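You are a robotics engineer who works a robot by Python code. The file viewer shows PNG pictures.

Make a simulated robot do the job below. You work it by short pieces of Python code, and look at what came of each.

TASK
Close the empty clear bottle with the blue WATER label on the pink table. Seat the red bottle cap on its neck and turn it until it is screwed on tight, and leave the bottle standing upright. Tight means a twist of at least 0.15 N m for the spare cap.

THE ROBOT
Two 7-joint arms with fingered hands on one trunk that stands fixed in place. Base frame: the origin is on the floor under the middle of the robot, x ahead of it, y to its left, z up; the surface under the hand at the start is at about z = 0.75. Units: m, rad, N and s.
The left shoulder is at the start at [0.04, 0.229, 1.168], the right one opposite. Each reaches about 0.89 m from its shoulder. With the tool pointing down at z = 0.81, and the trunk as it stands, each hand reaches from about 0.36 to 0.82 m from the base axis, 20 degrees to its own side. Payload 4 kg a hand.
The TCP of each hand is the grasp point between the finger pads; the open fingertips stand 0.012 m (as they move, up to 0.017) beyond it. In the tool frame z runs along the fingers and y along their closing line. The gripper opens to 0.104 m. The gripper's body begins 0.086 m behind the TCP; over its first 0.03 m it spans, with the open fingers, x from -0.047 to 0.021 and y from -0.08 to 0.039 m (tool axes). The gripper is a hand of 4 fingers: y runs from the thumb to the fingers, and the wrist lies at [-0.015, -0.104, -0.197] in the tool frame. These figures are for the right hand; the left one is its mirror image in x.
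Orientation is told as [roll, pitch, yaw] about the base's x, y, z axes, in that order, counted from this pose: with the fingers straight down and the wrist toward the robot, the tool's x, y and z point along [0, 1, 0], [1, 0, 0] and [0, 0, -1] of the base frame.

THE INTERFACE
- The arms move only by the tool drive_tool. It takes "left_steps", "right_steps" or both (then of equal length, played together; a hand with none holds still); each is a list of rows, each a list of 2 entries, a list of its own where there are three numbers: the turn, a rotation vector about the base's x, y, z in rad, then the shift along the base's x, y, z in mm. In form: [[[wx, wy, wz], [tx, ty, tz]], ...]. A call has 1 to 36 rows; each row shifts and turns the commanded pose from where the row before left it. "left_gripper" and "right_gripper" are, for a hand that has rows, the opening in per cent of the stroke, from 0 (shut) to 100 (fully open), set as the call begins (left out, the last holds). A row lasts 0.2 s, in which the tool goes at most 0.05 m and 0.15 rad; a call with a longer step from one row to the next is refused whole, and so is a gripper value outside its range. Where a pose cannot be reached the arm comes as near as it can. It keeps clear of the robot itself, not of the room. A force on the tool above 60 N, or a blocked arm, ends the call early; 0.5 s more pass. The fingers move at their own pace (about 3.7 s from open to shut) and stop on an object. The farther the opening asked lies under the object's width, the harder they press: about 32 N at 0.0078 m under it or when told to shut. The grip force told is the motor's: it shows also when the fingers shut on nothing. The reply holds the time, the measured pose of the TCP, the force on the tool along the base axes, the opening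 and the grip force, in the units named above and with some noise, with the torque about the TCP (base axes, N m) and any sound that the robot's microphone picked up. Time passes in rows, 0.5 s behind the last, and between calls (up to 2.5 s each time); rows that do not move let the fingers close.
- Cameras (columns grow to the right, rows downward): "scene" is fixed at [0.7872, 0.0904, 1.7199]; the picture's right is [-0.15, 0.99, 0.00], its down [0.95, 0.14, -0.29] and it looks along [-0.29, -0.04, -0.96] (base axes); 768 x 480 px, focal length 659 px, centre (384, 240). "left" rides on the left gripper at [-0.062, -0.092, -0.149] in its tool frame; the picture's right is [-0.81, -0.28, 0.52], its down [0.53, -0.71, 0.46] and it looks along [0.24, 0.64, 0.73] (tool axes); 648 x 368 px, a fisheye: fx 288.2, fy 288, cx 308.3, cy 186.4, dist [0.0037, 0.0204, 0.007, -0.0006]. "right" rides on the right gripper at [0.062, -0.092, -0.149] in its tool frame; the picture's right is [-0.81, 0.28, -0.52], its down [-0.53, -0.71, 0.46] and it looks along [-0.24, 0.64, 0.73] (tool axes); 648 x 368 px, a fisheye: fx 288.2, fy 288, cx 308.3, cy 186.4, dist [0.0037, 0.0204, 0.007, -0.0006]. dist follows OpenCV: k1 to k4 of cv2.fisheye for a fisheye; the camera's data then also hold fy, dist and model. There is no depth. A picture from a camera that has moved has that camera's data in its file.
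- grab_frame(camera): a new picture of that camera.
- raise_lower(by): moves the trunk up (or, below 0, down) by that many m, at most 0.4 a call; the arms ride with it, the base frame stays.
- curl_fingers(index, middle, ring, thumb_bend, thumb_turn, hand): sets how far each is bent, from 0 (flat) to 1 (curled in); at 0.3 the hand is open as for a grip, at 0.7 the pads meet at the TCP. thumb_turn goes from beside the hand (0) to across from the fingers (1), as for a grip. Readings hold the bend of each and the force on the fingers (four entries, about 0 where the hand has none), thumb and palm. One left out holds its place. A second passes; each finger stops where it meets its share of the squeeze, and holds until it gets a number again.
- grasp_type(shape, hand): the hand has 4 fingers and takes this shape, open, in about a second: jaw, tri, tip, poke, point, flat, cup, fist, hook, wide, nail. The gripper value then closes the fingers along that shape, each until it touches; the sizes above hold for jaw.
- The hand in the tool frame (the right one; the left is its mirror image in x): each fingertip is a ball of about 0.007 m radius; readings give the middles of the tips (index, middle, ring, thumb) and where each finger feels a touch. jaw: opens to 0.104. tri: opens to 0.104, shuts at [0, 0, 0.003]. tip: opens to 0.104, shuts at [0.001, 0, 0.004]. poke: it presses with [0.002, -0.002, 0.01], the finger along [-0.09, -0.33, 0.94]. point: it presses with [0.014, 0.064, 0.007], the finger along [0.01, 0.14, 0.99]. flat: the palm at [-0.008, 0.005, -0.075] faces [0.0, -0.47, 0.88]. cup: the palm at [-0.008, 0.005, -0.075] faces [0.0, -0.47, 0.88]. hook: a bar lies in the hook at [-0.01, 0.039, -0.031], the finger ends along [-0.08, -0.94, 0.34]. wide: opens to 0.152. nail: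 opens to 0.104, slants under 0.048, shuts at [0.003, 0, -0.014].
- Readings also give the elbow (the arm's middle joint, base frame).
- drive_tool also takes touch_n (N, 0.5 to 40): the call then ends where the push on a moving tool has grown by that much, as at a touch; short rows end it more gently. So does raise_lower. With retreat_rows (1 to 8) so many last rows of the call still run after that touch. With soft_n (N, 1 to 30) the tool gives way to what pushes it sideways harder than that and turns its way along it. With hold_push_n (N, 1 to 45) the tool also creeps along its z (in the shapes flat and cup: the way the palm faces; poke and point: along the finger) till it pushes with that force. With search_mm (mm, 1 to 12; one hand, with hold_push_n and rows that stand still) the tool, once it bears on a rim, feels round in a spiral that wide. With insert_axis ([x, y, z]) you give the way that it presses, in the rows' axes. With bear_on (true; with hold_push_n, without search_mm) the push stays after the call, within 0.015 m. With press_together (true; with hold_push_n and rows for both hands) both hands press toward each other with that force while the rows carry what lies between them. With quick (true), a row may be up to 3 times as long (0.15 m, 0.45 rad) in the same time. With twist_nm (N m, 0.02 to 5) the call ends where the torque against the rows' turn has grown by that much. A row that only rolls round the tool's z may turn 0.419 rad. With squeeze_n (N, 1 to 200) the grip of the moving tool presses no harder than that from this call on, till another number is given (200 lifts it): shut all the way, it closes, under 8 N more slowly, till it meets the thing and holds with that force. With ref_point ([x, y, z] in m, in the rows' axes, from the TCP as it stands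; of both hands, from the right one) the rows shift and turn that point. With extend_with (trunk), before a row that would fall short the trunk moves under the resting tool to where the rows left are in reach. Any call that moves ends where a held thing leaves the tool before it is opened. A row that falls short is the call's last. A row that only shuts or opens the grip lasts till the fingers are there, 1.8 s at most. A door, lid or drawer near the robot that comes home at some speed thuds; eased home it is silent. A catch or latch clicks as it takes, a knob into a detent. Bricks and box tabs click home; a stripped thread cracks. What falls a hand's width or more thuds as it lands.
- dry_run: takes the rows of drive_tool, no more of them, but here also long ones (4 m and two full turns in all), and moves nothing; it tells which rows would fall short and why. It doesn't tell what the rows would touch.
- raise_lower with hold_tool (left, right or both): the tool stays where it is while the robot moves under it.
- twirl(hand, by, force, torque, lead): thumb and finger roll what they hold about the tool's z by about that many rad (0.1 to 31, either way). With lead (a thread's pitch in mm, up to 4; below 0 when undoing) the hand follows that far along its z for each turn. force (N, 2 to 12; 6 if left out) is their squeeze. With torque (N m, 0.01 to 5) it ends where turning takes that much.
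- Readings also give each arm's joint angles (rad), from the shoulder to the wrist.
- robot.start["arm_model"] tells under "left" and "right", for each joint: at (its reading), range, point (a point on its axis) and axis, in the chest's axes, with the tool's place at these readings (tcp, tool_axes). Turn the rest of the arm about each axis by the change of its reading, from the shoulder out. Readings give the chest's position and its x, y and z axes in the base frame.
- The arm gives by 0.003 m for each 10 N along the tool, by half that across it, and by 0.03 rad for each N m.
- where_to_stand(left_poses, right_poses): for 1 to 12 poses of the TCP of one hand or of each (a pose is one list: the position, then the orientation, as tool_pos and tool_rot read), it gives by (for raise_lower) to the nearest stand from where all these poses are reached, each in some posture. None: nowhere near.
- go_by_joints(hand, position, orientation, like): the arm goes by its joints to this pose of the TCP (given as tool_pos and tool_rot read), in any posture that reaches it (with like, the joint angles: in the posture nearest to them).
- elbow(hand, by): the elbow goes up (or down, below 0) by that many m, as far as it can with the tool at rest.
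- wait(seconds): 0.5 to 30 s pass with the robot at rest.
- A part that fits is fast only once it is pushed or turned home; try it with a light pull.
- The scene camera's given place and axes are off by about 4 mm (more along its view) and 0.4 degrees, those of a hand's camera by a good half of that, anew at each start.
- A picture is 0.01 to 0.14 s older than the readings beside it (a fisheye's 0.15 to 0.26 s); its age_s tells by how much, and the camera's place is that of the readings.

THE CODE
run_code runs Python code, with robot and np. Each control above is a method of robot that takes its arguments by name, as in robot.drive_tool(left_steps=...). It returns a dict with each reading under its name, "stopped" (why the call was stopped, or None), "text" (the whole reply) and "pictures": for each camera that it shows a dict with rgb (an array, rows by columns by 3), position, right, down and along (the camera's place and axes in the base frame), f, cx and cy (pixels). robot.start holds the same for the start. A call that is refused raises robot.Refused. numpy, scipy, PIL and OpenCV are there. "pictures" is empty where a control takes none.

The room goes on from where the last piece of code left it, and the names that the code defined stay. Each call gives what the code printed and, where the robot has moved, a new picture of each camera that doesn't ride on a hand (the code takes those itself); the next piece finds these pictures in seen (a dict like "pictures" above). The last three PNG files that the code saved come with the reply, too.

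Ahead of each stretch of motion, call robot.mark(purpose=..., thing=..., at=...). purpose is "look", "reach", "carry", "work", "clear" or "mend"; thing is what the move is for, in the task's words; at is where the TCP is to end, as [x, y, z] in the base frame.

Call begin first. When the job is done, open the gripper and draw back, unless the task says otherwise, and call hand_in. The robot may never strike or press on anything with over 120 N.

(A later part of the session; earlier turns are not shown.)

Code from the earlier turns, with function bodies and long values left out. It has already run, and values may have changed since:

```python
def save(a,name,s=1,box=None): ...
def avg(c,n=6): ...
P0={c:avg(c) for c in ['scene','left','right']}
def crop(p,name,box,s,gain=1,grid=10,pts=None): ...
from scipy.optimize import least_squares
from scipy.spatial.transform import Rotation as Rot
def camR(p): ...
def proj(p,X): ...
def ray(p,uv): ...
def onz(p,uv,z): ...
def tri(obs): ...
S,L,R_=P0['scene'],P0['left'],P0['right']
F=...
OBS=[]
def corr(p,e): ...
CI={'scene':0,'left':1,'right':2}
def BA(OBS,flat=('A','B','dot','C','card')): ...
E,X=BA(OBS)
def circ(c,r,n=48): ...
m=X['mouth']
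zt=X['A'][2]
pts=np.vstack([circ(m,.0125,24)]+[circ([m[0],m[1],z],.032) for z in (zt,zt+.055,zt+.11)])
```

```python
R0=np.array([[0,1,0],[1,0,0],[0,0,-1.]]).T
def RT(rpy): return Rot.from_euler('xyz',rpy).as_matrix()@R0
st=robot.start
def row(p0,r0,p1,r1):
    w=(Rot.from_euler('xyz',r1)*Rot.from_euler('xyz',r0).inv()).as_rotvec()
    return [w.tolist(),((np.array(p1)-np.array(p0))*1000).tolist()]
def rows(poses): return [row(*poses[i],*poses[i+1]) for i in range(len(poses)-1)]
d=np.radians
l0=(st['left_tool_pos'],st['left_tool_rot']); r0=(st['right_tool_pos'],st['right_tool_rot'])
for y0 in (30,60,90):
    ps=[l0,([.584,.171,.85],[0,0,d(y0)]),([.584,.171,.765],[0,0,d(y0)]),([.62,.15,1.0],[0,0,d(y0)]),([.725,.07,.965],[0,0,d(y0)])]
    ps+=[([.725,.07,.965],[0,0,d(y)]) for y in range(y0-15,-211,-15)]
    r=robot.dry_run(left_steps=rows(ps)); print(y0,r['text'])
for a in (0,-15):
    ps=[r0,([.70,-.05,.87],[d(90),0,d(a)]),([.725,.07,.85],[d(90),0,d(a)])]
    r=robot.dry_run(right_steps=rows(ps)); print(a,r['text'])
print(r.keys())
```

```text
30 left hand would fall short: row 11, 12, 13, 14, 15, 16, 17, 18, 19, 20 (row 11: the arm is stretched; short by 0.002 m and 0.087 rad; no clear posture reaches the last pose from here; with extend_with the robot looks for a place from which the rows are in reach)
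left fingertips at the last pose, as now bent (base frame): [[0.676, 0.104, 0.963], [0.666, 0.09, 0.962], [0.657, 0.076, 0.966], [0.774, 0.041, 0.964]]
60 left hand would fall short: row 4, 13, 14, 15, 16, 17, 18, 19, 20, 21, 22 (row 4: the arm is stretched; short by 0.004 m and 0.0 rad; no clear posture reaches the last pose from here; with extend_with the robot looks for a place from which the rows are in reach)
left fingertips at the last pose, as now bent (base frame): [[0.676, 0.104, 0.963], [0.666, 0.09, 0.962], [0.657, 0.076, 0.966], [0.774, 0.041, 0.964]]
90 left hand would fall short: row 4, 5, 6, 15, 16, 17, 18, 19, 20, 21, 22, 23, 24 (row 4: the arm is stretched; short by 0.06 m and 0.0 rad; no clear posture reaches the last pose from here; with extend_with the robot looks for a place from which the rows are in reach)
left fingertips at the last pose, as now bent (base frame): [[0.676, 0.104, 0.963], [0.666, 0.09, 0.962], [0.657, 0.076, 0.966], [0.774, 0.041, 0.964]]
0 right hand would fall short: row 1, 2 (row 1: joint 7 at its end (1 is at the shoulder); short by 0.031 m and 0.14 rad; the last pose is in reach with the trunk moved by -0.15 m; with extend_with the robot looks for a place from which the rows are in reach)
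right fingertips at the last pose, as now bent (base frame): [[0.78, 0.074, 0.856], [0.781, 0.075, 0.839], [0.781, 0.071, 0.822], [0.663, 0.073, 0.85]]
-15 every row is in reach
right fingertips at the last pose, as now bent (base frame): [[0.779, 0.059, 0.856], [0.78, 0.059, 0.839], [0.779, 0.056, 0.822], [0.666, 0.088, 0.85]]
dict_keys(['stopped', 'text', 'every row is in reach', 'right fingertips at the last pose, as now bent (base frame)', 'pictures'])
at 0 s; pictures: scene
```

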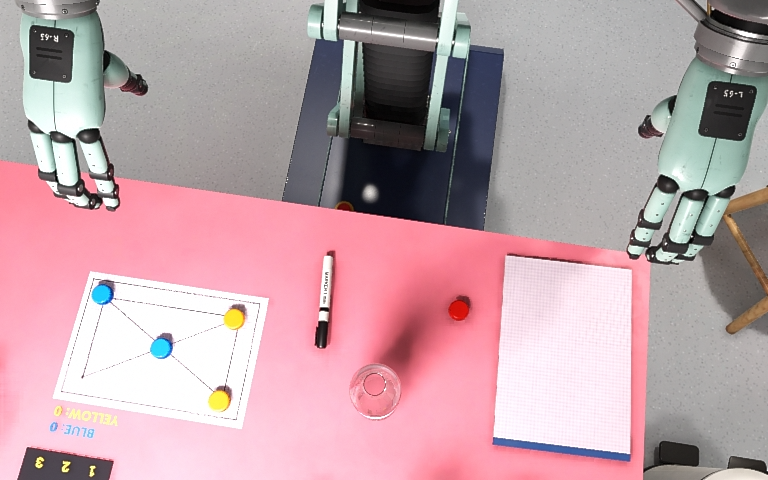

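```python
from scipy.spatial.transform import Slerp
def bez(ctrl,t):
    c=[np.array(x,float) for x in ctrl]
    while len(c)>1: c=[(1-t)*a+t*b for a,b in zip(c[:-1],c[1:])]
    return c[0]
def ease(t): return t*t*(3-2*t)
def path(ctrl,ra,rb,n,rot_end=1.0):
    sl=Slerp([0,1],Rot.from_euler('xyz',[ra,rb]))
    return [(bez(ctrl,ease(i/n)),sl(ease(min(1,i/n/rot_end))).as_euler('xyz')) for i in range(n+1)]
def show(r,hands=('left','right')):
    global last; last=r
    print('t',r['time_s'],'stopped',r['stopped'])
    for k,v in r.items():
        if k in('text','pictures','time_s','stopped','chest axes','trunk travel left (down, up)'): continue
        if k.startswith(('left_','right_')) and k.split('_')[0] not in hands: continue
        print('  ',k,v)
B=np.array([.725,.070,.85]); rotR=[d(90),0,d(-20)]; zR=RT(rotR)[:,2]
pre=B-.08*zR
ps=path([r0[0],[.60,-.18,.98],B-.19*zR,pre],r0[1],rotR,20,0.9)
rw=rows(ps); print(max(np.linalg.norm(a) for a,b in rw),max(np.linalg.norm(b) for a,b in rw))
t=robot.dry_run(right_steps=rw); print(t['text'])
if 'every row is in reach' in t['text']:
    robot.mark(purpose='reach',thing='clear bottle with the blue WATER label',at=B.tolist())
    r=robot.drive_tool(right_steps=rw); show(r)
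    P1={c:avg(c) for c in ['scene','left','right']}
    pts=np.vstack([circ(m,.0125,24)]+[circ([m[0],m[1],z],.032) for z in (.75,.813,.865)])
    crop(P1['right'],'r.png',(0,0,648,368),2,1.0,50,pts=proj(corr(P1['right'],E[2]),pts))
    crop(P1['left'],'l.png',(300,40,648,368),3,1.7,20)
```

```text
0.1331437195468688 32.626718400547624
every row is in reach
right fingertips at the last pose, as now bent (base frame): [[0.751, -0.021, 0.856], [0.752, -0.021, 0.839], [0.751, -0.025, 0.822], [0.64, 0.018, 0.85]]
t 5.1 stopped None
   left_tool_pos [0.5324, 0.287, 1.1664]
   left_tool_rot [0.001, 0.002, 0.001]
   left_wrist_force [-0.9, 0.5, 0.1]
   left_ft_torque [0.01, -0.03, -0.01]
   left_width 0.1036
   left_grasp_force 0.0
   left_shape jaw
   left_bend [0.3, 0.3, 0.3, 0.3, 0.97]
   left_finger forces [0.1, 0.0, 0.1, 0.0, 0.0, 0.0]
   left_fingertips [[-0.0065, 0.0578, 0.0032], [0.0115, 0.0596, 0.0038], [0.0275, 0.0597, -0.0004], [0.0004, -0.0593, 0.0024]]
   left_joint angles [1.491, 0.953, -0.815, 1.927, 1.225, -1.812, 0.771]
   left_elbow [0.2561, 0.4959, 1.1689]
   right_tool_pos [0.6949, -0.0045, 0.8514]
   right_tool_rot [1.576, 0.003, -0.346]
   right_wrist_force [-0.3, 1.0, 0.5]
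   right_ft_torque [0.01, 0.0, 0.02]
   right_width 0.1038
   right_grasp_force 0.1
   right_shape jaw
   right_bend [0.3, 0.3, 0.3, 0.3, 0.97]
   right_finger forces [0.1, 0.1, 0.0, 0.0, 0.0, 0.0]
   right_fingertips [[0.0059, 0.058, 0.0017], [-0.011, 0.059, 0.0039], [-0.0279, 0.0593, 0.0001], [0.0003, -0.0588, 0.0015]]
   right_joint angles [0.611, 0.302, -0.846, 1.176, -2.48, -0.131, -1.599]
   right_elbow [0.2503, -0.3122, 0.905]
   right joints allow a turn about the tool's z of [2.094, -0.698]
   chest position [0.0166, -0.0003, 1.1692]
at 5 s; pictures: scene, r.png, l.png
```

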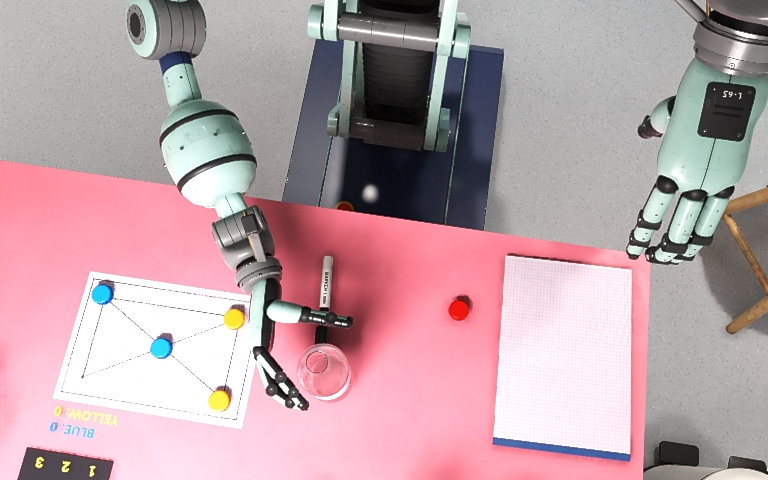

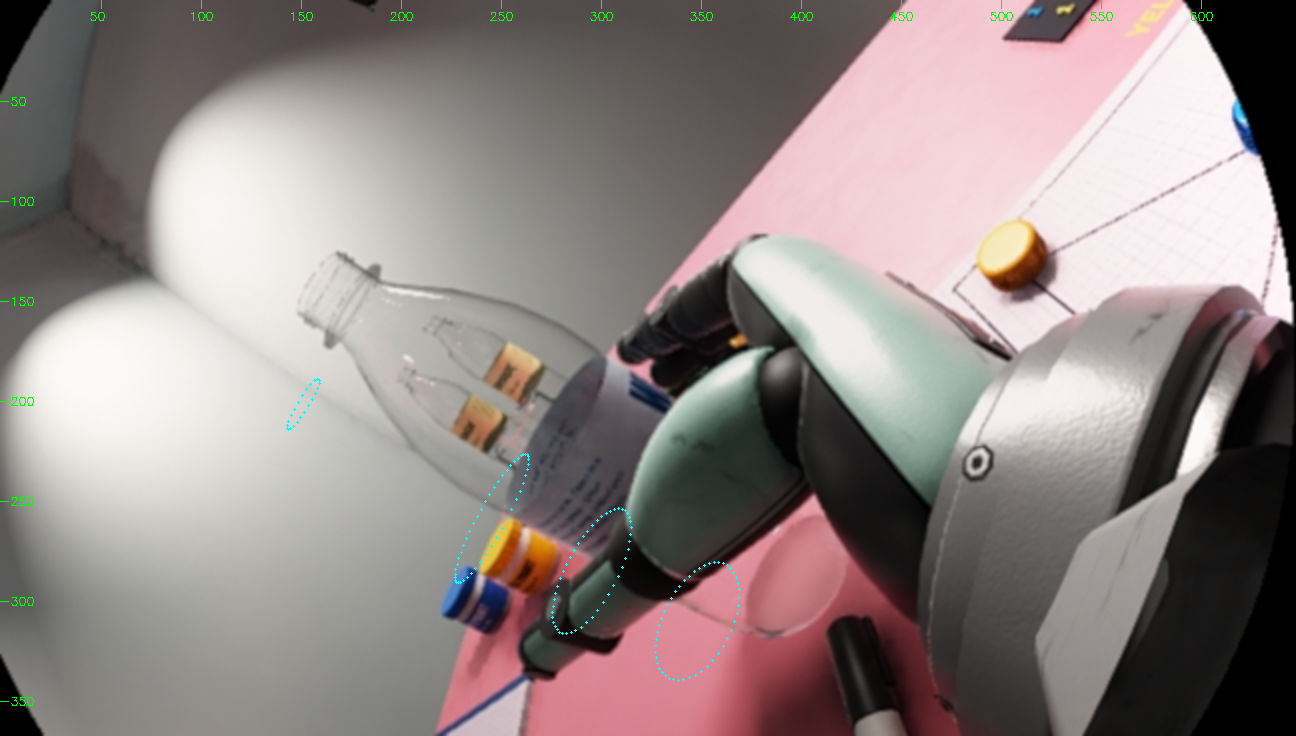

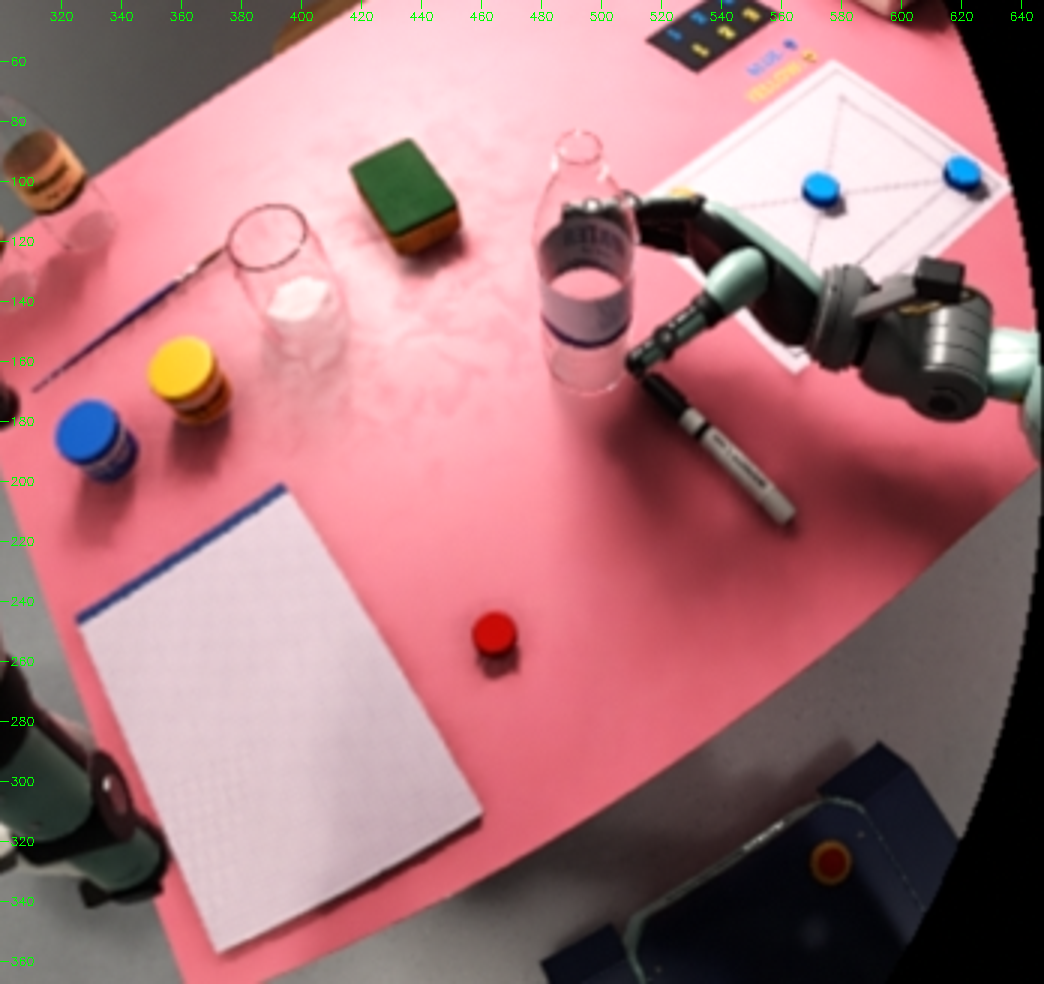

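```python
print(r['text'])
P1={c:avg(c) for c in ['scene','left','right']}
crop(P1['scene'],'s.png',(280,300,370,420),9,1.0)
crop(P1['right'],'r.png',(135,110,215,190),12,1.0)
crop(P1['left'],'l.png',(465,72,535,182),9,1.5)
```

```text
time_s: 5.1
left_tool_pos: [0.5324, 0.287, 1.1664]
left_tool_rot: [0.001, 0.002, 0.001]
left_wrist_force: [-0.9, 0.5, 0.1]
left_ft_torque: [0.01, -0.03, -0.01]
left_width: 0.1036
left_grasp_force: 0.0
left_shape: jaw
left_bend: [0.3, 0.3, 0.3, 0.3, 0.97]
left_finger forces: [0.1, 0.0, 0.1, 0.0, 0.0, 0.0]
left_fingertips: [[-0.0065, 0.0578, 0.0032], [0.0115, 0.0596, 0.0038], [0.0275, 0.0597, -0.0004], [0.0004, -0.0593, 0.0024]]
left_joint angles: [1.491, 0.953, -0.815, 1.927, 1.225, -1.812, 0.771]
left_elbow: [0.2561, 0.4959, 1.1689]
right_tool_pos: [0.6949, -0.0045, 0.8514]
right_tool_rot: [1.576, 0.003, -0.346]
right_wrist_force: [-0.3, 1.0, 0.5]
right_ft_torque: [0.01, 0.0, 0.02]
right_width: 0.1038
right_grasp_force: 0.1
right_shape: jaw
right_bend: [0.3, 0.3, 0.3, 0.3, 0.97]
right_finger forces: [0.1, 0.1, 0.0, 0.0, 0.0, 0.0]
right_fingertips: [[0.0059, 0.058, 0.0017], [-0.011, 0.059, 0.0039], [-0.0279, 0.0593, 0.0001], [0.0003, -0.0588, 0.0015]]
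right_joint angles: [0.611, 0.302, -0.846, 1.176, -2.48, -0.131, -1.599]
right_elbow: [0.2503, -0.3122, 0.905]
right joints allow a turn about the tool's z of: [2.094, -0.698]
trunk travel left (down, up): [-0.374, 0.133]
chest position: [0.0166, -0.0003, 1.1692]
chest axes: [[0.9999, -0.0001, -0.0136], [0.0001, 1.0, 0.0], [0.0136, 0.0, 0.9999]]
at 5 s; pictures: s.png, r.png, l.png
```

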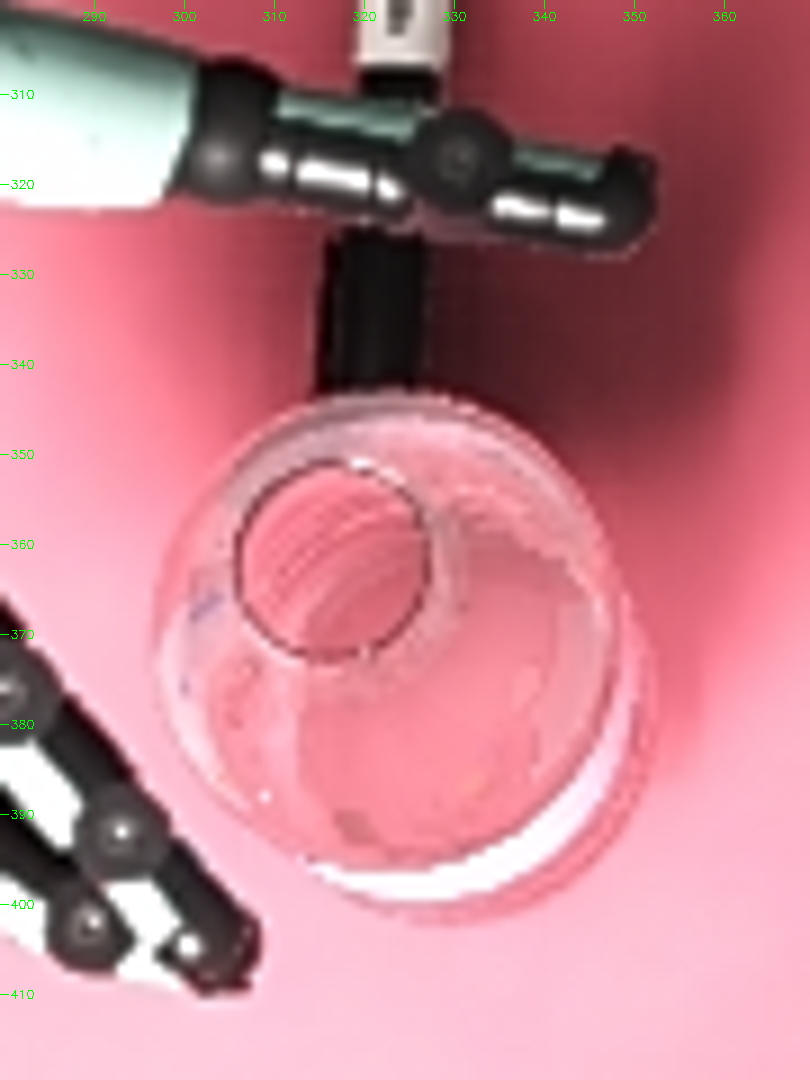

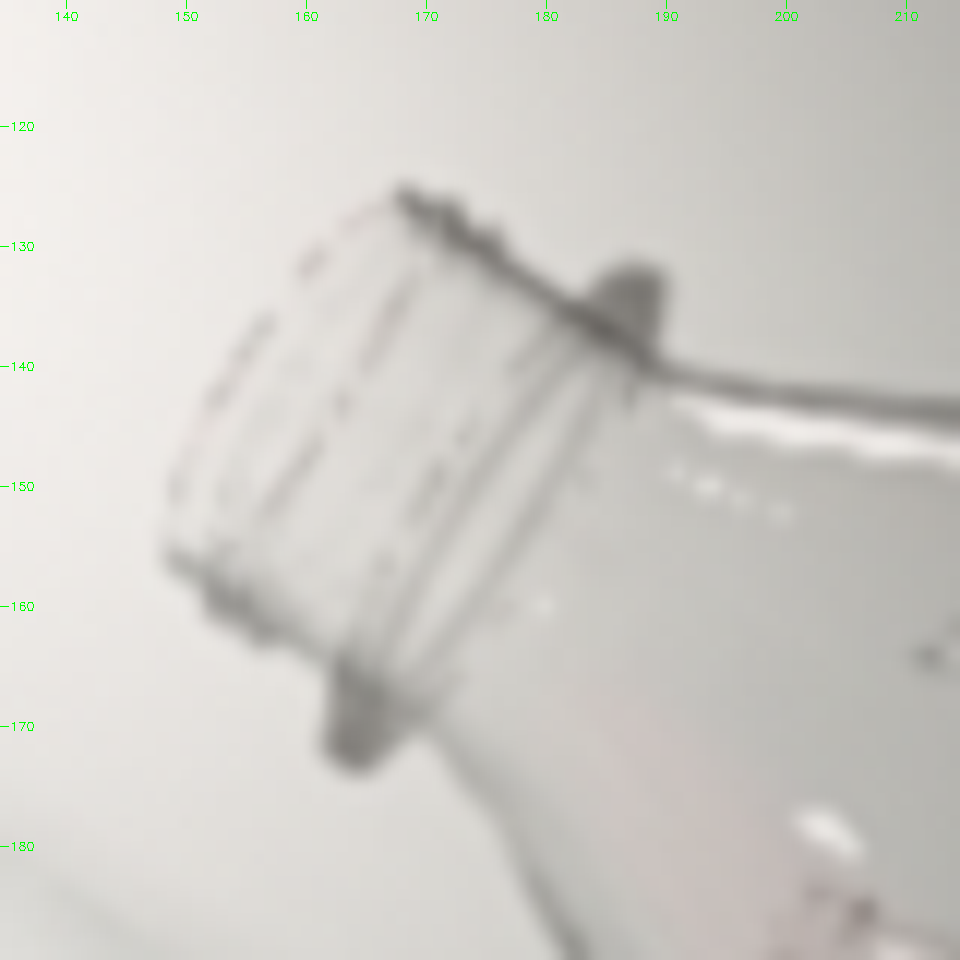

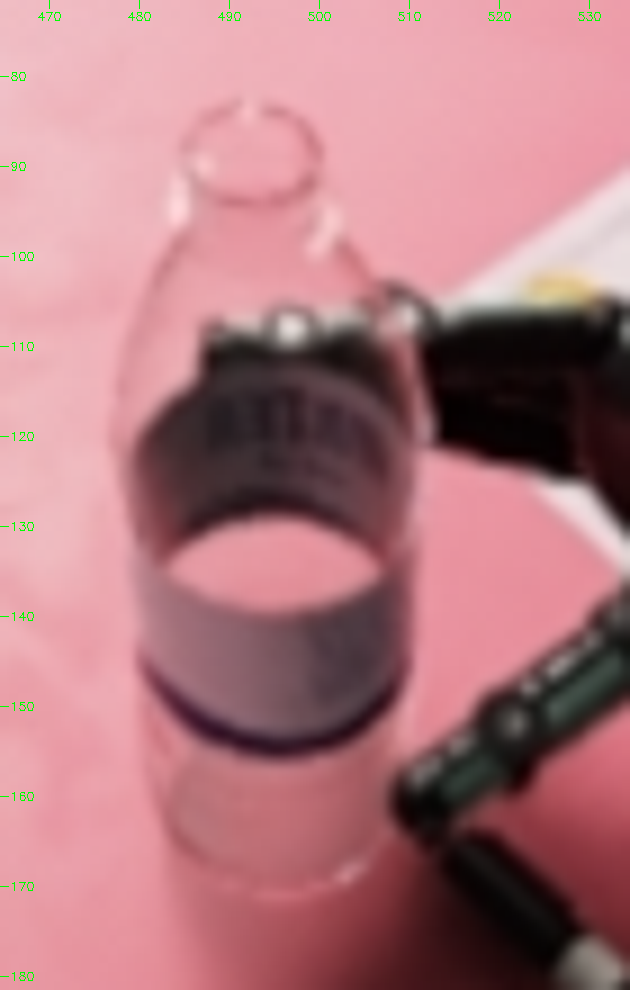

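```python
OBS+=[('mouth1','scene',P1['scene'],np.array([316.4,361.9]),.3),('mouth1','left',P1['left'],np.array([492.3,88.5]),.4),('mouth1','right',P1['right'],np.array([157.7,140.3]),.7)]
OBS+=[('y2','right',P1['right'],np.array([503,126.]),2.0)]
E,X=BA(OBS)
m=X['mouth1']
def toolT(r,h): return np.array(r[h+'_tool_pos']),RT(r[h+'_tool_rot'])
g=[robot.grab_frame(camera='right') for _ in range(3)]
print(g[0].keys())
p,M=toolT(last,'right'); print('bottle in tool',(np.array([m[0],m[1],.85])-p)@M)
print('cam in tool',(P1['right']['position']-p)@M)
tips=p+np.array(last['right_fingertips'])@M.T
pts=np.vstack([circ(m,.0125,24)]+[circ([m[0],m[1],z],.032) for z in (.75,.813,.865)]+[tips])
crop(P1['right'],'r.png',(120,90,450,368),4,1.0,50,pts=proj(corr(P1['right'],E[2]),pts))
crop(P1['scene'],'s.png',(240,290,370,420),7,1.0,pts=proj(corr(P1['scene'],E[0]),pts))
```

```text
cost 13.433351701990587 103
[[-0.0002  0.0001  0.0046  0.0022 -0.0007 -0.0025]
 [ 0.0008 -0.0005 -0.0004 -0.0012 -0.0018  0.0004]
 [ 0.0015  0.0003 -0.0005 -0.0006  0.0023  0.0013]]
A [ 0.6072 -0.1122  0.7488] [0.0019 0.0013 0.0026]
B [ 0.7962 -0.1124  0.7484] [0.0024 0.0013 0.0026]
dot [ 0.7612 -0.3544  0.7487] [0.0024 0.0022 0.0026]
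C [ 0.7966 -0.3882  0.7488] [0.0026 0.0024 0.0026]
pad1 [0.7633 0.24   0.7491] [0.0023 0.0015 0.0028]
pad2 [0.7558 0.4306 0.7504] [0.0024 0.0023 0.0031]
y1 [ 0.6463 -0.1556  0.7563] [0.002  0.0014 0.0028]
y2 [ 0.7638 -0.1495  0.7597] [0.0023 0.0014 0.0024]
b [ 0.7048 -0.2503  0.7573] [0.0022 0.0018 0.0029]
card [ 0.8665 -0.2786  0.7488] [0.0027 0.0019 0.0026]
cap [0.5821 0.1694 0.7544] [0.0018 0.0012 0.0028]
mouth [0.7242 0.0689 0.9601] [0.0018 0.0009 0.0014]
mouth1 [0.7108 0.0016 0.9657] [0.0017 0.0009 0.001 ]
dict_keys(['stopped', 'text', 'taken', 'pictures'])
bottle in tool [-0.0014  0.0129  0.0112]
cam in tool [ 0.0611 -0.093  -0.1495]
at 5 s; pictures: r.png, s.png
```

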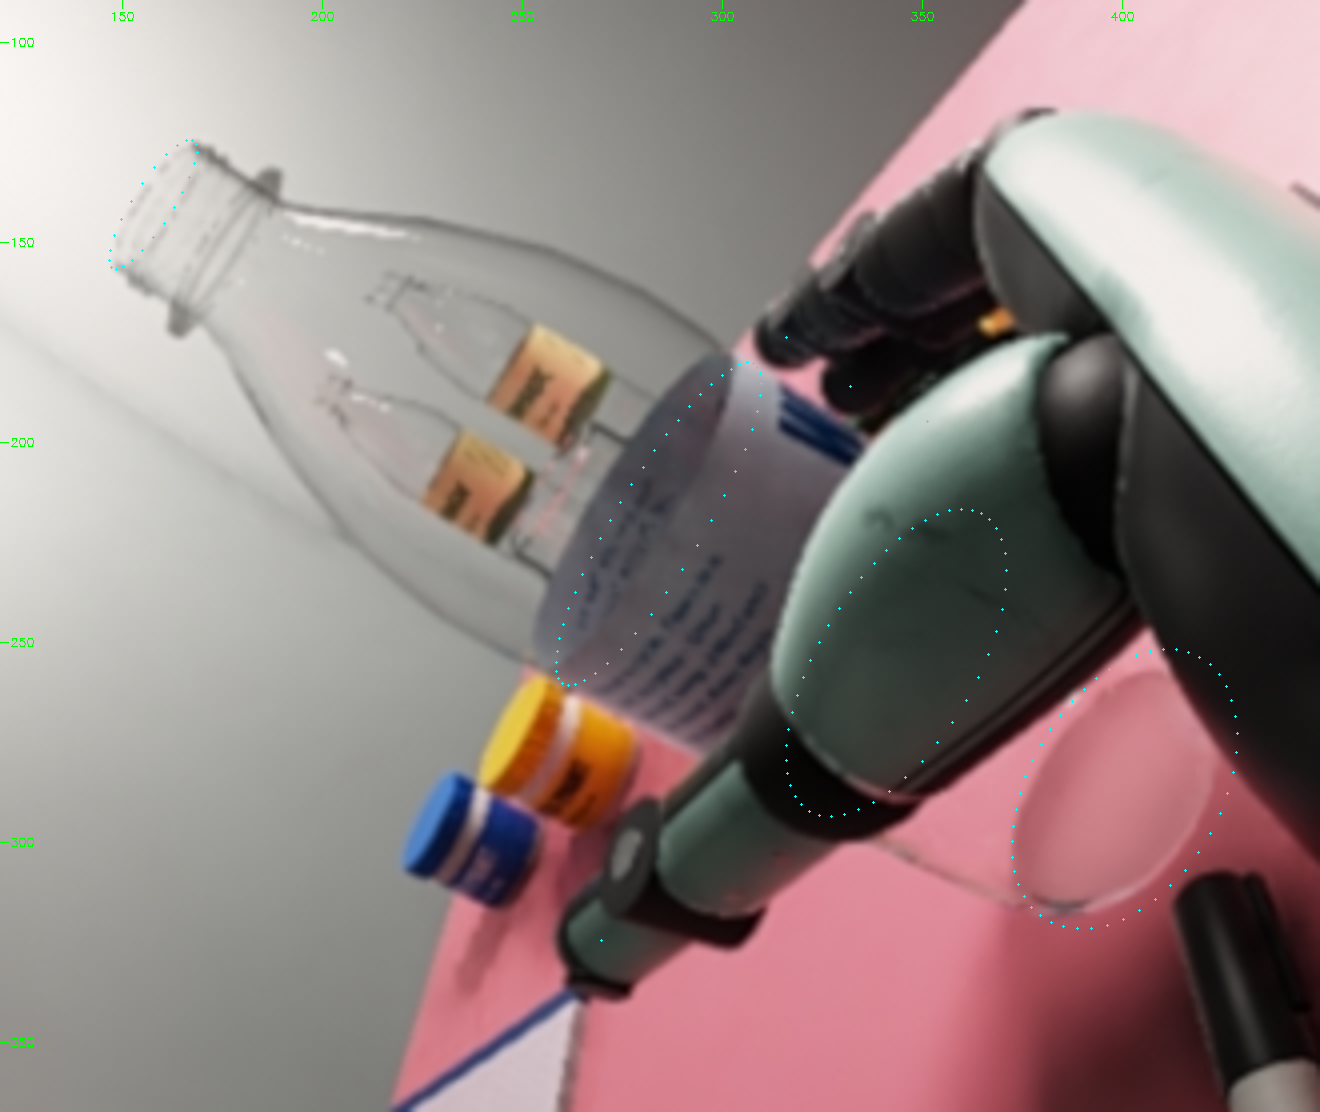

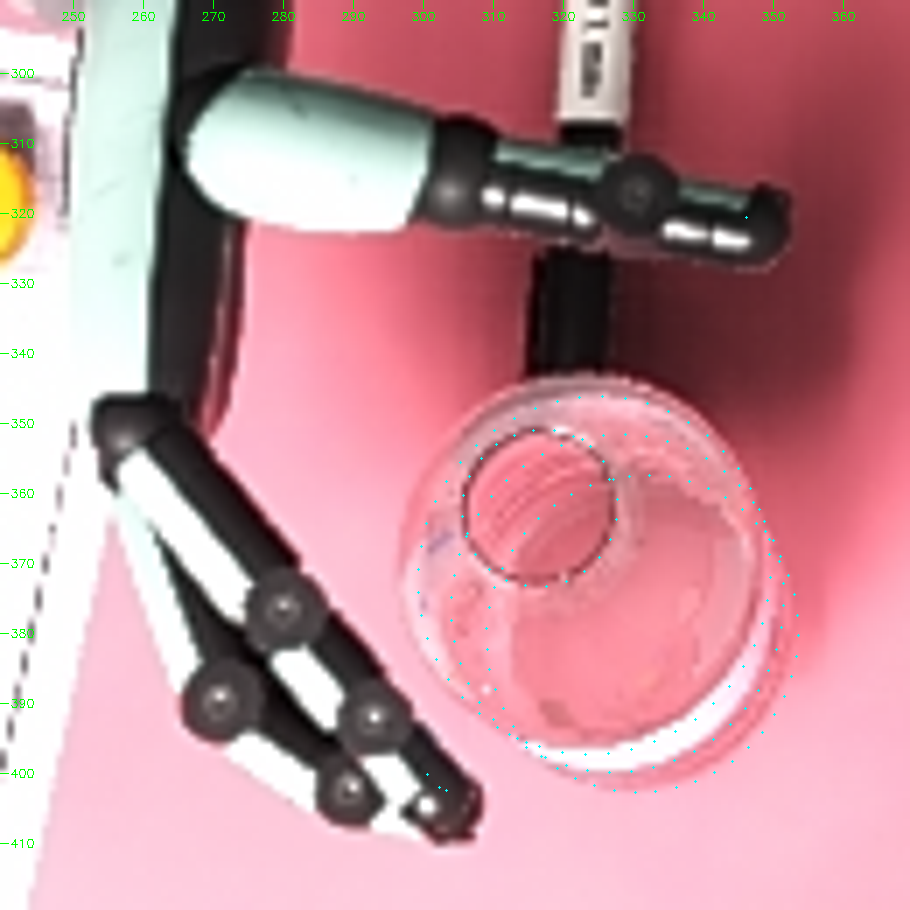

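```python
sh=RT(rotR)@np.array([0,.0112,.013])
cmdR=pre+sh
robot.mark(purpose='reach',thing='clear bottle with the blue WATER label',at=cmdR.tolist())
r=robot.drive_tool(right_steps=rows(path([pre,cmdR],rotR,rotR,4)),right_gripper=78); show(r,('right',))
P2={c:avg(c,4) for c in ['scene','right']}
p,M=toolT(last,'right'); tips=p+np.array(last['right_fingertips'])@M.T
pts=np.vstack([circ(m,.0125,24)]+[circ([m[0],m[1],z],.032) for z in (.853,)]+[tips])
crop(P2['right'],'r.png',(120,90,450,368),3,1.0,50,pts=proj(corr(P2['right'],E[2]),pts))
crop(P2['scene'],'s.png',(250,295,370,420),7,1.0,pts=proj(corr(P2['scene'],E[0]),pts))
```

```text
t 6.4 stopped None
   right_tool_pos [0.7093, 0.0037, 0.8505]
   right_tool_rot [1.576, 0.003, -0.346]
   right_wrist_force [-0.5, -0.8, -0.1]
   right_ft_torque [0.01, 0.01, -0.01]
   right_width 0.0797
   right_grasp_force 0.0
   right_shape jaw
   right_bend [0.39, 0.39, 0.38, 0.39, 0.98]
   right_finger forces [0.0, 0.1, 0.0, 0.0, 0.0, 0.1]
   right_fingertips [[0.0059, 0.0471, 0.0041], [-0.0114, 0.048, 0.0036], [-0.0271, 0.0487, -0.0001], [-0.0004, -0.048, 0.0036]]
   right_joint angles [0.668, 0.272, -0.894, 1.087, -2.473, -0.168, -1.571]
   right_elbow [0.2637, -0.2989, 0.9133]
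   right joints allow a turn about the tool's z of [1.92, -0.524]
   chest position [0.0166, -0.0003, 1.1692]
at 6 s; pictures: scene, r.png, s.png
```

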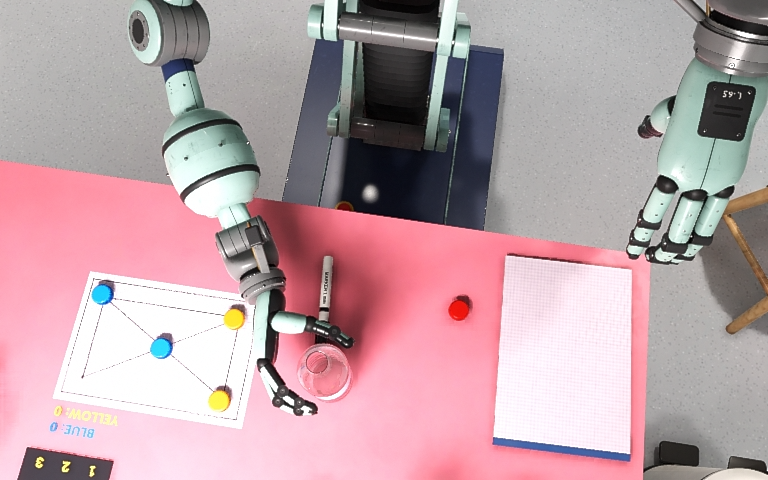

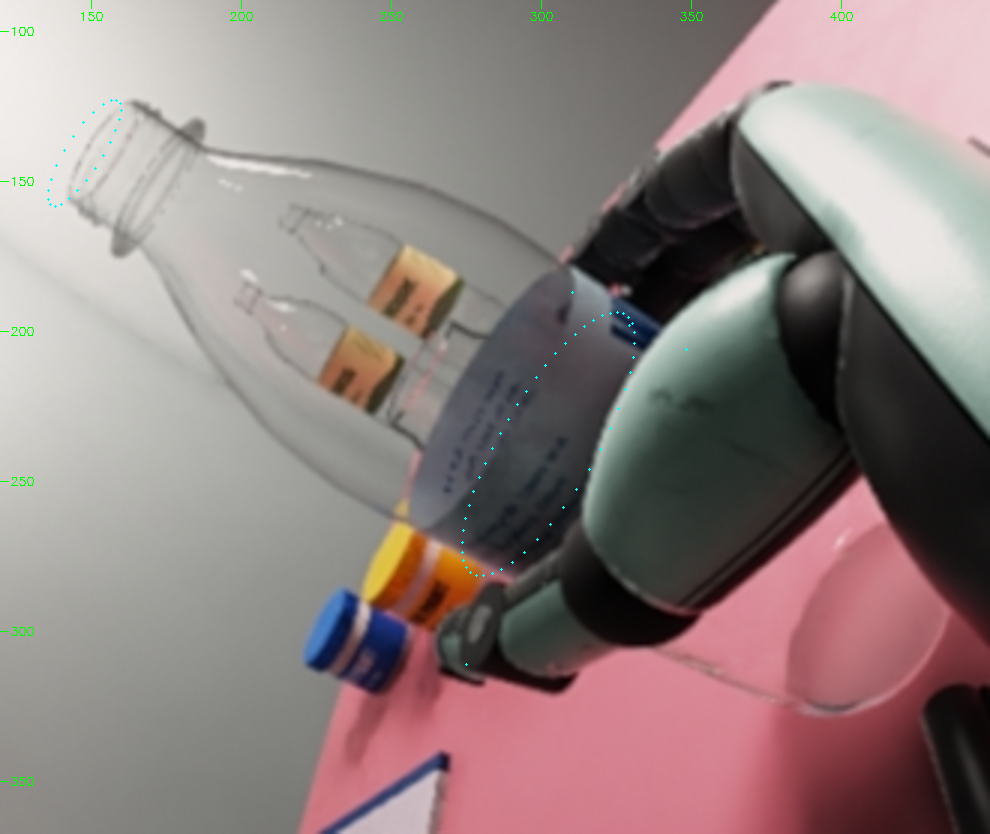

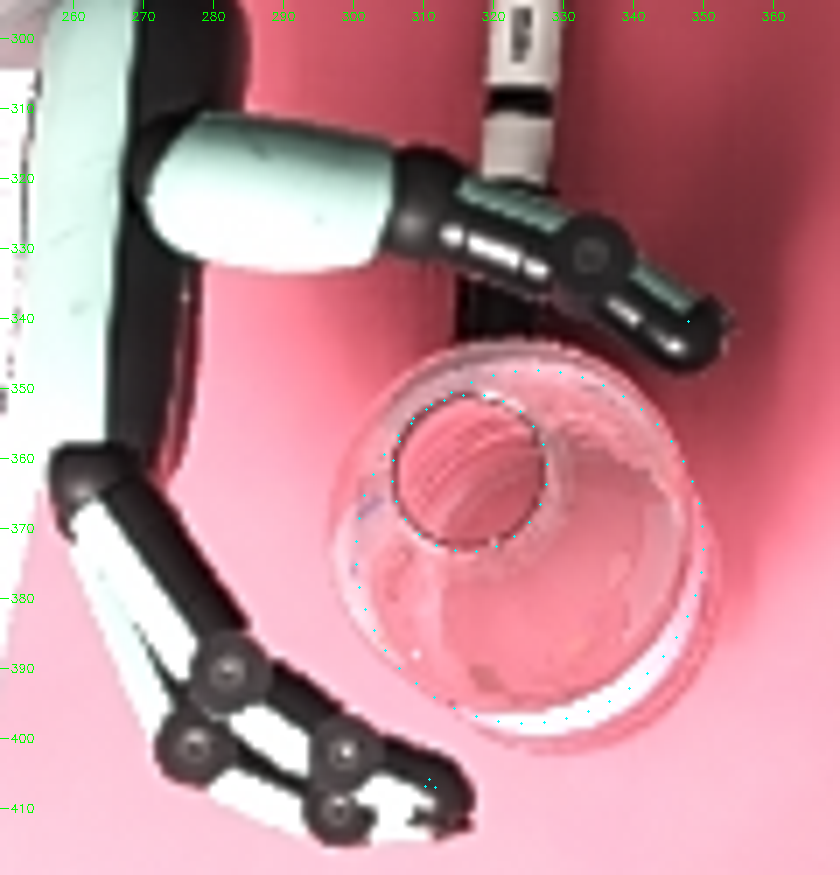

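```python
Z=[[0,0,0],[0,0,0]]
for q in (P1['right'],P2['right']): print(q['position'],q['along'],q['right'],q['age_s'])
r=robot.drive_tool(right_steps=[Z]*3,right_gripper=0,squeeze_n=14); show(r,('right',))
for i in range(3):
    q=robot.grab_frame(camera='right')['pictures']['right']; print(q['position'],q['along'],q['right'],q['age_s'])
P3={c:avg(c,4) for c in ['scene','right','left']}
p,M=toolT(last,'right'); tips=p+np.array(last['right_fingertips'])@M.T
pts=np.vstack([circ(m,.0125,24)]+[circ([m[0],m[1],z],.032) for z in (.75,.853,)]+[tips])
crop(P3['right'],'r.png',(120,90,450,368),3,1.0,50,pts=proj(corr(P3['right'],E[2]),pts))
crop(P3['scene'],'s.png',(250,295,370,420),7,1.0,pts=proj(corr(P3['scene'],E[0]),pts))
```

```text
[ 0.5568 -0.114   0.912 ] [ 0.8524  0.4635 -0.2421] [ 0.0821 -0.5757 -0.8135] 0.243
[ 0.5727 -0.1061  0.9113] [ 0.8528  0.4627 -0.242 ] [ 0.0818 -0.5761 -0.8133] 0.235
t 8.1 stopped None
   right_tool_pos [0.7092, 0.0035, 0.8505]
   right_tool_rot [1.574, 0.003, -0.347]
   right_wrist_force [-0.1, 0.2, -0.7]
   right_mean force [-0.18, 0.16, 0.2]
   right_ft_torque [-0.02, 0.0, -0.03]
   right_width 0.0533
   right_grasp_force 13.4
   right_shape jaw
   right_bend [0.5, 0.5, 0.51, 0.49, 0.99]
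   right_finger forces [7.1, 3.7, 2.6, 0.0, 13.2, 0.0]
   right_fingertips [[0.0061, 0.033, 0.0041], [-0.0103, 0.0327, 0.0038], [-0.0277, 0.0333, 0.0001], [0.0011, -0.0351, 0.003]]
   right_touch [[0.0055, 0.0277, 0.004], [-0.0111, 0.0282, 0.0034], [-0.0275, 0.0278, 0.0005], [0.0008, -0.0318, 0.003]]
   right_joint angles [0.668, 0.271, -0.894, 1.086, -2.473, -0.168, -1.573]
   right_elbow [0.265, -0.3002, 0.9151]
   right joints allow a turn about the tool's z of [1.92, -0.524]
   chest position [0.0166, -0.0003, 1.1692]
[ 0.5717 -0.1052  0.9109] [ 0.8532  0.4625 -0.2412] [ 0.0822 -0.5759 -0.8134] 0.25
[ 0.5717 -0.1052  0.9109] [ 0.8532  0.4625 -0.2412] [ 0.0822 -0.5759 -0.8134] 0.25
[ 0.5717 -0.1052  0.9109] [ 0.8532  0.4625 -0.2412] [ 0.0822 -0.5759 -0.8134] 0.25
at 8 s; pictures: scene, r.png, s.png
```

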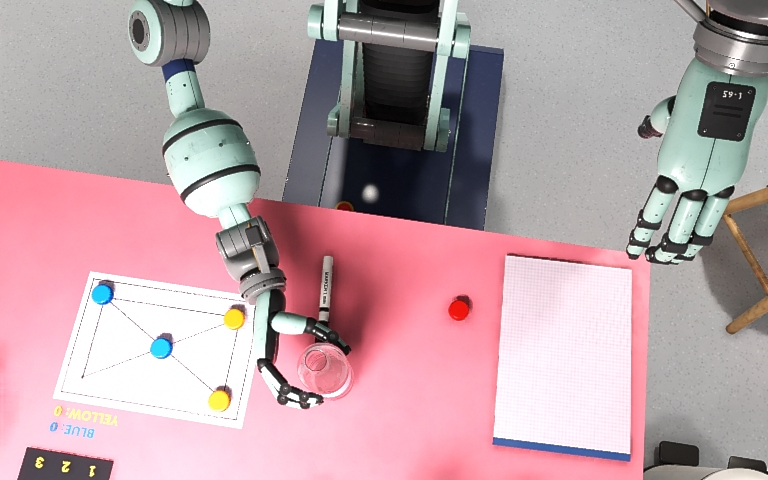

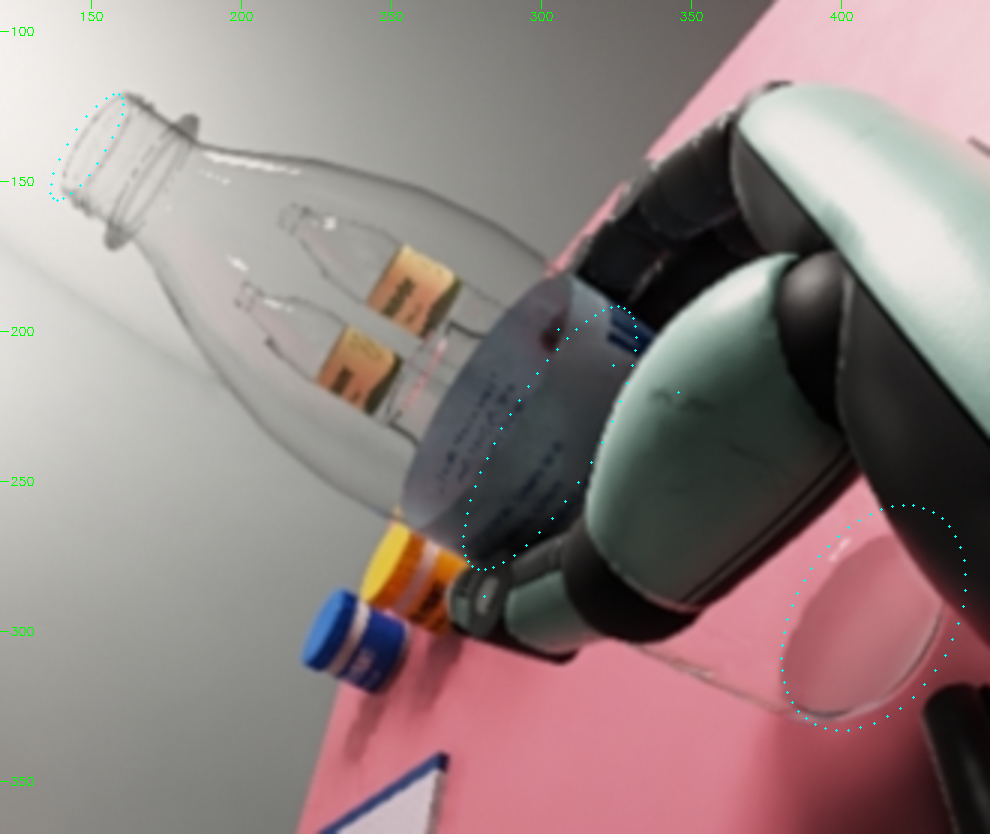

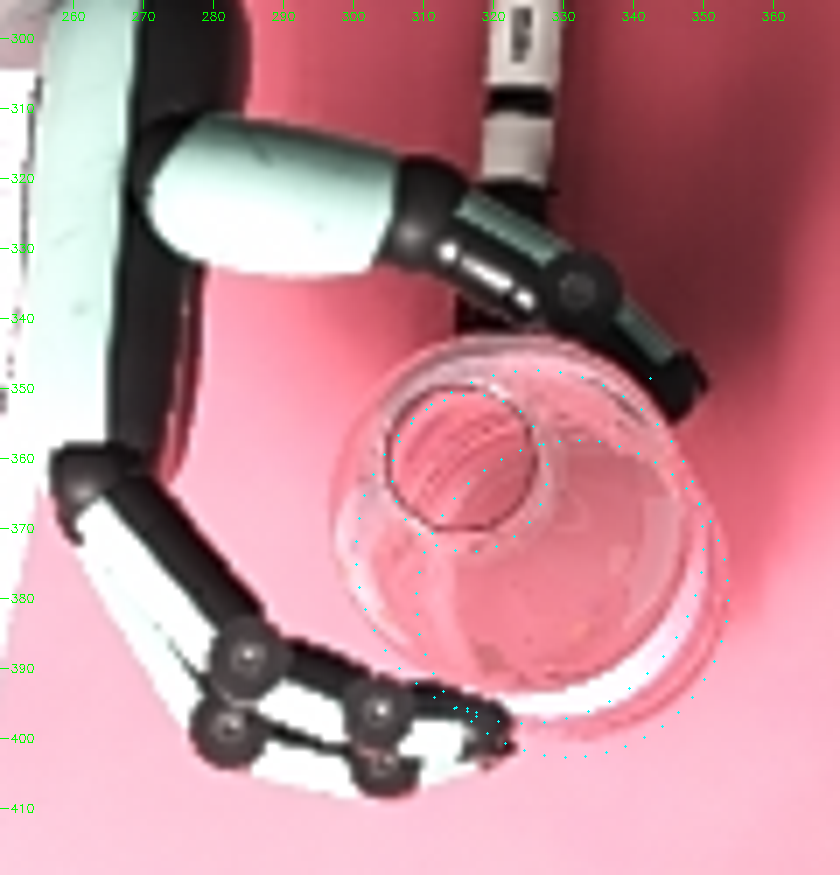

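```python
l0=(last['left_tool_pos'],last['left_tool_rot'])
N=np.array([.7087,.0003,.972])
for y0 in (30,40,50):
    ps=[l0,([.584,.171,.85],[0,0,d(y0)]),([.584,.171,.765],[0,0,d(y0)]),([.62,.12,.98],[0,0,d(y0)]),(N+[0,0,.025],[0,0,d(y0)]),(N,[0,0,d(y0)])]
    ps+=[(N,[0,0,d(y)]) for y in range(y0-10,-121,-10)]
    t=robot.dry_run(left_steps=rows(ps)); print(y0,t['text'])
crop(P3['scene'],'s.png',(442,292,476,326),16,1.0,5)
for z in (.757,.762,.767): print(onz(corr(P3['scene'],E[0]),(458.1,309.5),z),onz(corr(L,E[1]),(464.3,250.8),z))
```

```text
30 left hand would fall short: row 16, 17, 18, 19, 20 (row 16: the arm is stretched; short by 0.003 m and 0.087 rad; no clear posture reaches the last pose from here; with extend_with the robot looks for a place from which the rows are in reach)
left fingertips at the last pose, as now bent (base frame): [[0.673, -0.047, 0.97], [0.687, -0.056, 0.969], [0.701, -0.065, 0.973], [0.737, 0.052, 0.971]]
40 left hand would fall short: row 17, 18, 19, 20, 21 (row 17: the arm is stretched; short by 0.001 m and 0.105 rad; no clear posture reaches the last pose from here; with extend_with the robot looks for a place from which the rows are in reach)
left fingertips at the last pose, as now bent (base frame): [[0.673, -0.047, 0.97], [0.687, -0.056, 0.969], [0.701, -0.065, 0.973], [0.737, 0.052, 0.971]]
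50 left hand would fall short: row 18, 19, 20, 21, 22 (row 18: the arm is stretched; short by 0.002 m and 0.105 rad; no clear posture reaches the last pose from here; with extend_with the robot looks for a place from which the rows are in reach)
left fingertips at the last pose, as now bent (base frame): [[0.673, -0.047, 0.97], [0.687, -0.056, 0.969], [0.701, -0.065, 0.973], [0.737, 0.052, 0.971]]
[0.5827 0.1691 0.757 ] [0.5814 0.1698 0.757 ]
[0.5837 0.1687 0.762 ] [0.5802 0.1703 0.762 ]
[0.5848 0.1683 0.767 ] [0.5789 0.1708 0.767 ]
at 8 s; pictures: scene, s.png
```

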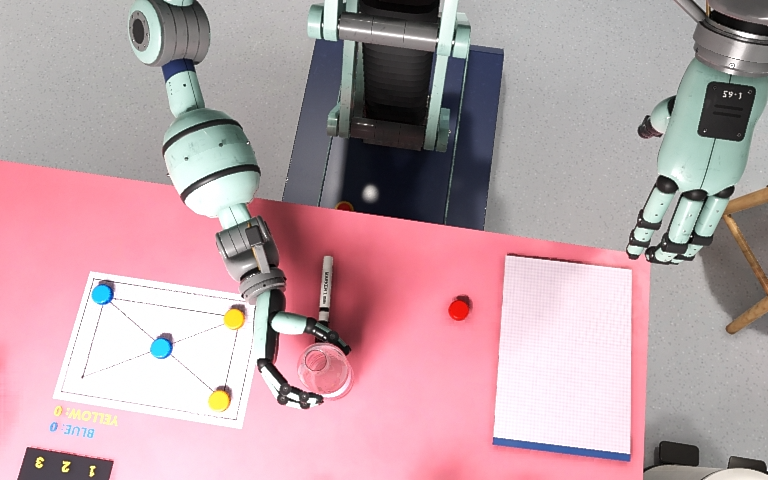

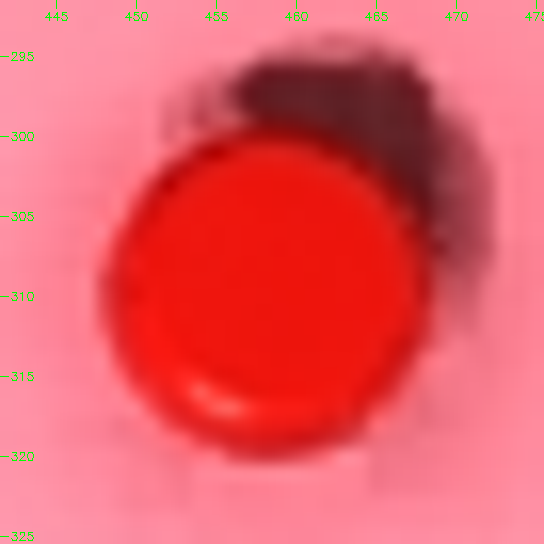

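```python
C=np.array([.582,.1695,.762]); rotL=[0,0,d(40)]
robot.mark(purpose='reach',thing='red bottle cap',at=C.tolist())
r=robot.grasp_type(shape='tri',hand='left'); show(r,('left',))
l0=(last['left_tool_pos'],last['left_tool_rot'])
cmdL=C+[0,0,.05]
rw=rows(path([l0[0],[.57,.19,1.0],C+[0,0,.14],cmdL],l0[1],rotL,16,.85))
print(max(np.linalg.norm(a) for a,b in rw),max(np.linalg.norm(b) for a,b in rw))
r=robot.drive_tool(left_steps=rw+[Z],left_gripper=48); show(r)
P4={c:avg(c,4) for c in ['scene','right','left']}
p,M=toolT(last,'left'); tips=p+np.array(last['left_fingertips'])@M.T
pts=np.vstack([circ([C[0],C[1],.761],.015,24),circ([C[0],C[1],.75],.015,24),tips])
crop(P4['left'],'l.png',(0,0,648,368),2,1.3,50,pts=proj(corr(P4['left'],E[1]),pts))
crop(P4['right'],'r.png',(0,0,648,368),2,1.0,50,pts=proj(corr(P4['right'],E[2]),pts))
```

```text
t 9.0 stopped None
   left_tool_pos [0.5324, 0.2871, 1.1664]
   left_tool_rot [0.001, 0.002, 0.001]
   left_wrist_force [-0.4, -0.3, 0.6]
   left_ft_torque [-0.03, -0.01, -0.03]
   left_width 0.1018
   left_grasp_force 0.0
   left_shape tri
   left_bend [0.31, 0.3, 0.93, 0.3, 0.97]
   left_finger forces [0.1, 0.1, 0.0, 0.0, 0.0, 0.0]
   left_fingertips [[-0.0096, 0.0581, 0.0032], [0.0092, 0.0591, 0.0033], [0.0251, -0.0079, -0.0512], [0.0004, -0.0593, 0.0024]]
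   left_joint angles [1.491, 0.953, -0.815, 1.927, 1.225, -1.812, 0.771]
   left_elbow [0.2561, 0.4959, 1.1689]
   chest position [0.0166, -0.0003, 1.1692]
0.0766017887924821 37.5376046577462
t 13.2 stopped None
   left_tool_pos [0.58, 0.1706, 0.8134]
   left_tool_rot [0.001, -0.004, 0.695]
   left_wrist_force [-0.4, 0.4, 0.4]
   left_ft_torque [-0.01, -0.01, -0.01]
   left_width 0.0502
   left_grasp_force 0.1
   left_shape tri
   left_bend [0.51, 0.51, 0.95, 0.5, 1.0]
   left_finger forces [0.0, 0.0, 0.0, 0.1, 0.1, 0.0]
   left_fingertips [[-0.0089, 0.0324, 0.0029], [0.0088, 0.0308, 0.0052], [0.024, -0.0067, -0.0556], [0.0, -0.0329, 0.0036]]
   left_joint angles [0.99, 0.539, -1.239, 1.728, 0.429, -1.756, 1.695]
   left_elbow [0.3063, 0.3823, 1.0089]
   right_tool_pos [0.7091, 0.0035, 0.8506]
   right_tool_rot [1.574, 0.005, -0.347]
   right_wrist_force [-0.9, 0.3, 0.4]
   right_ft_torque [0.0, 0.0, 0.01]
   right_width 0.0525
   right_grasp_force 13.7
   right_shape jaw
   right_bend [0.51, 0.5, 0.5, 0.5, 1.0]
   right_finger forces [6.8, 3.8, 2.6, 0.0, 13.3, 0.1]
   right_fingertips [[0.0053, 0.0325, 0.0038], [-0.0103, 0.0327, 0.0038], [-0.0273, 0.0329, 0.0], [-0.0013, -0.037, 0.0027]]
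   right_touch [[0.0068, 0.0274, 0.0043], [-0.0115, 0.028, 0.0041], [-0.0268, 0.028, -0.0001], [-0.0001, -0.0312, 0.0031]]
   right_joint angles [0.668, 0.271, -0.894, 1.086, -2.473, -0.168, -1.573]
   right_elbow [0.265, -0.3002, 0.9151]
   left joints allow a turn about the tool's z of [3.491, -1.745]
   chest position [0.0166, -0.0003, 1.1695]
at 13 s; pictures: scene, l.png, r.png
```

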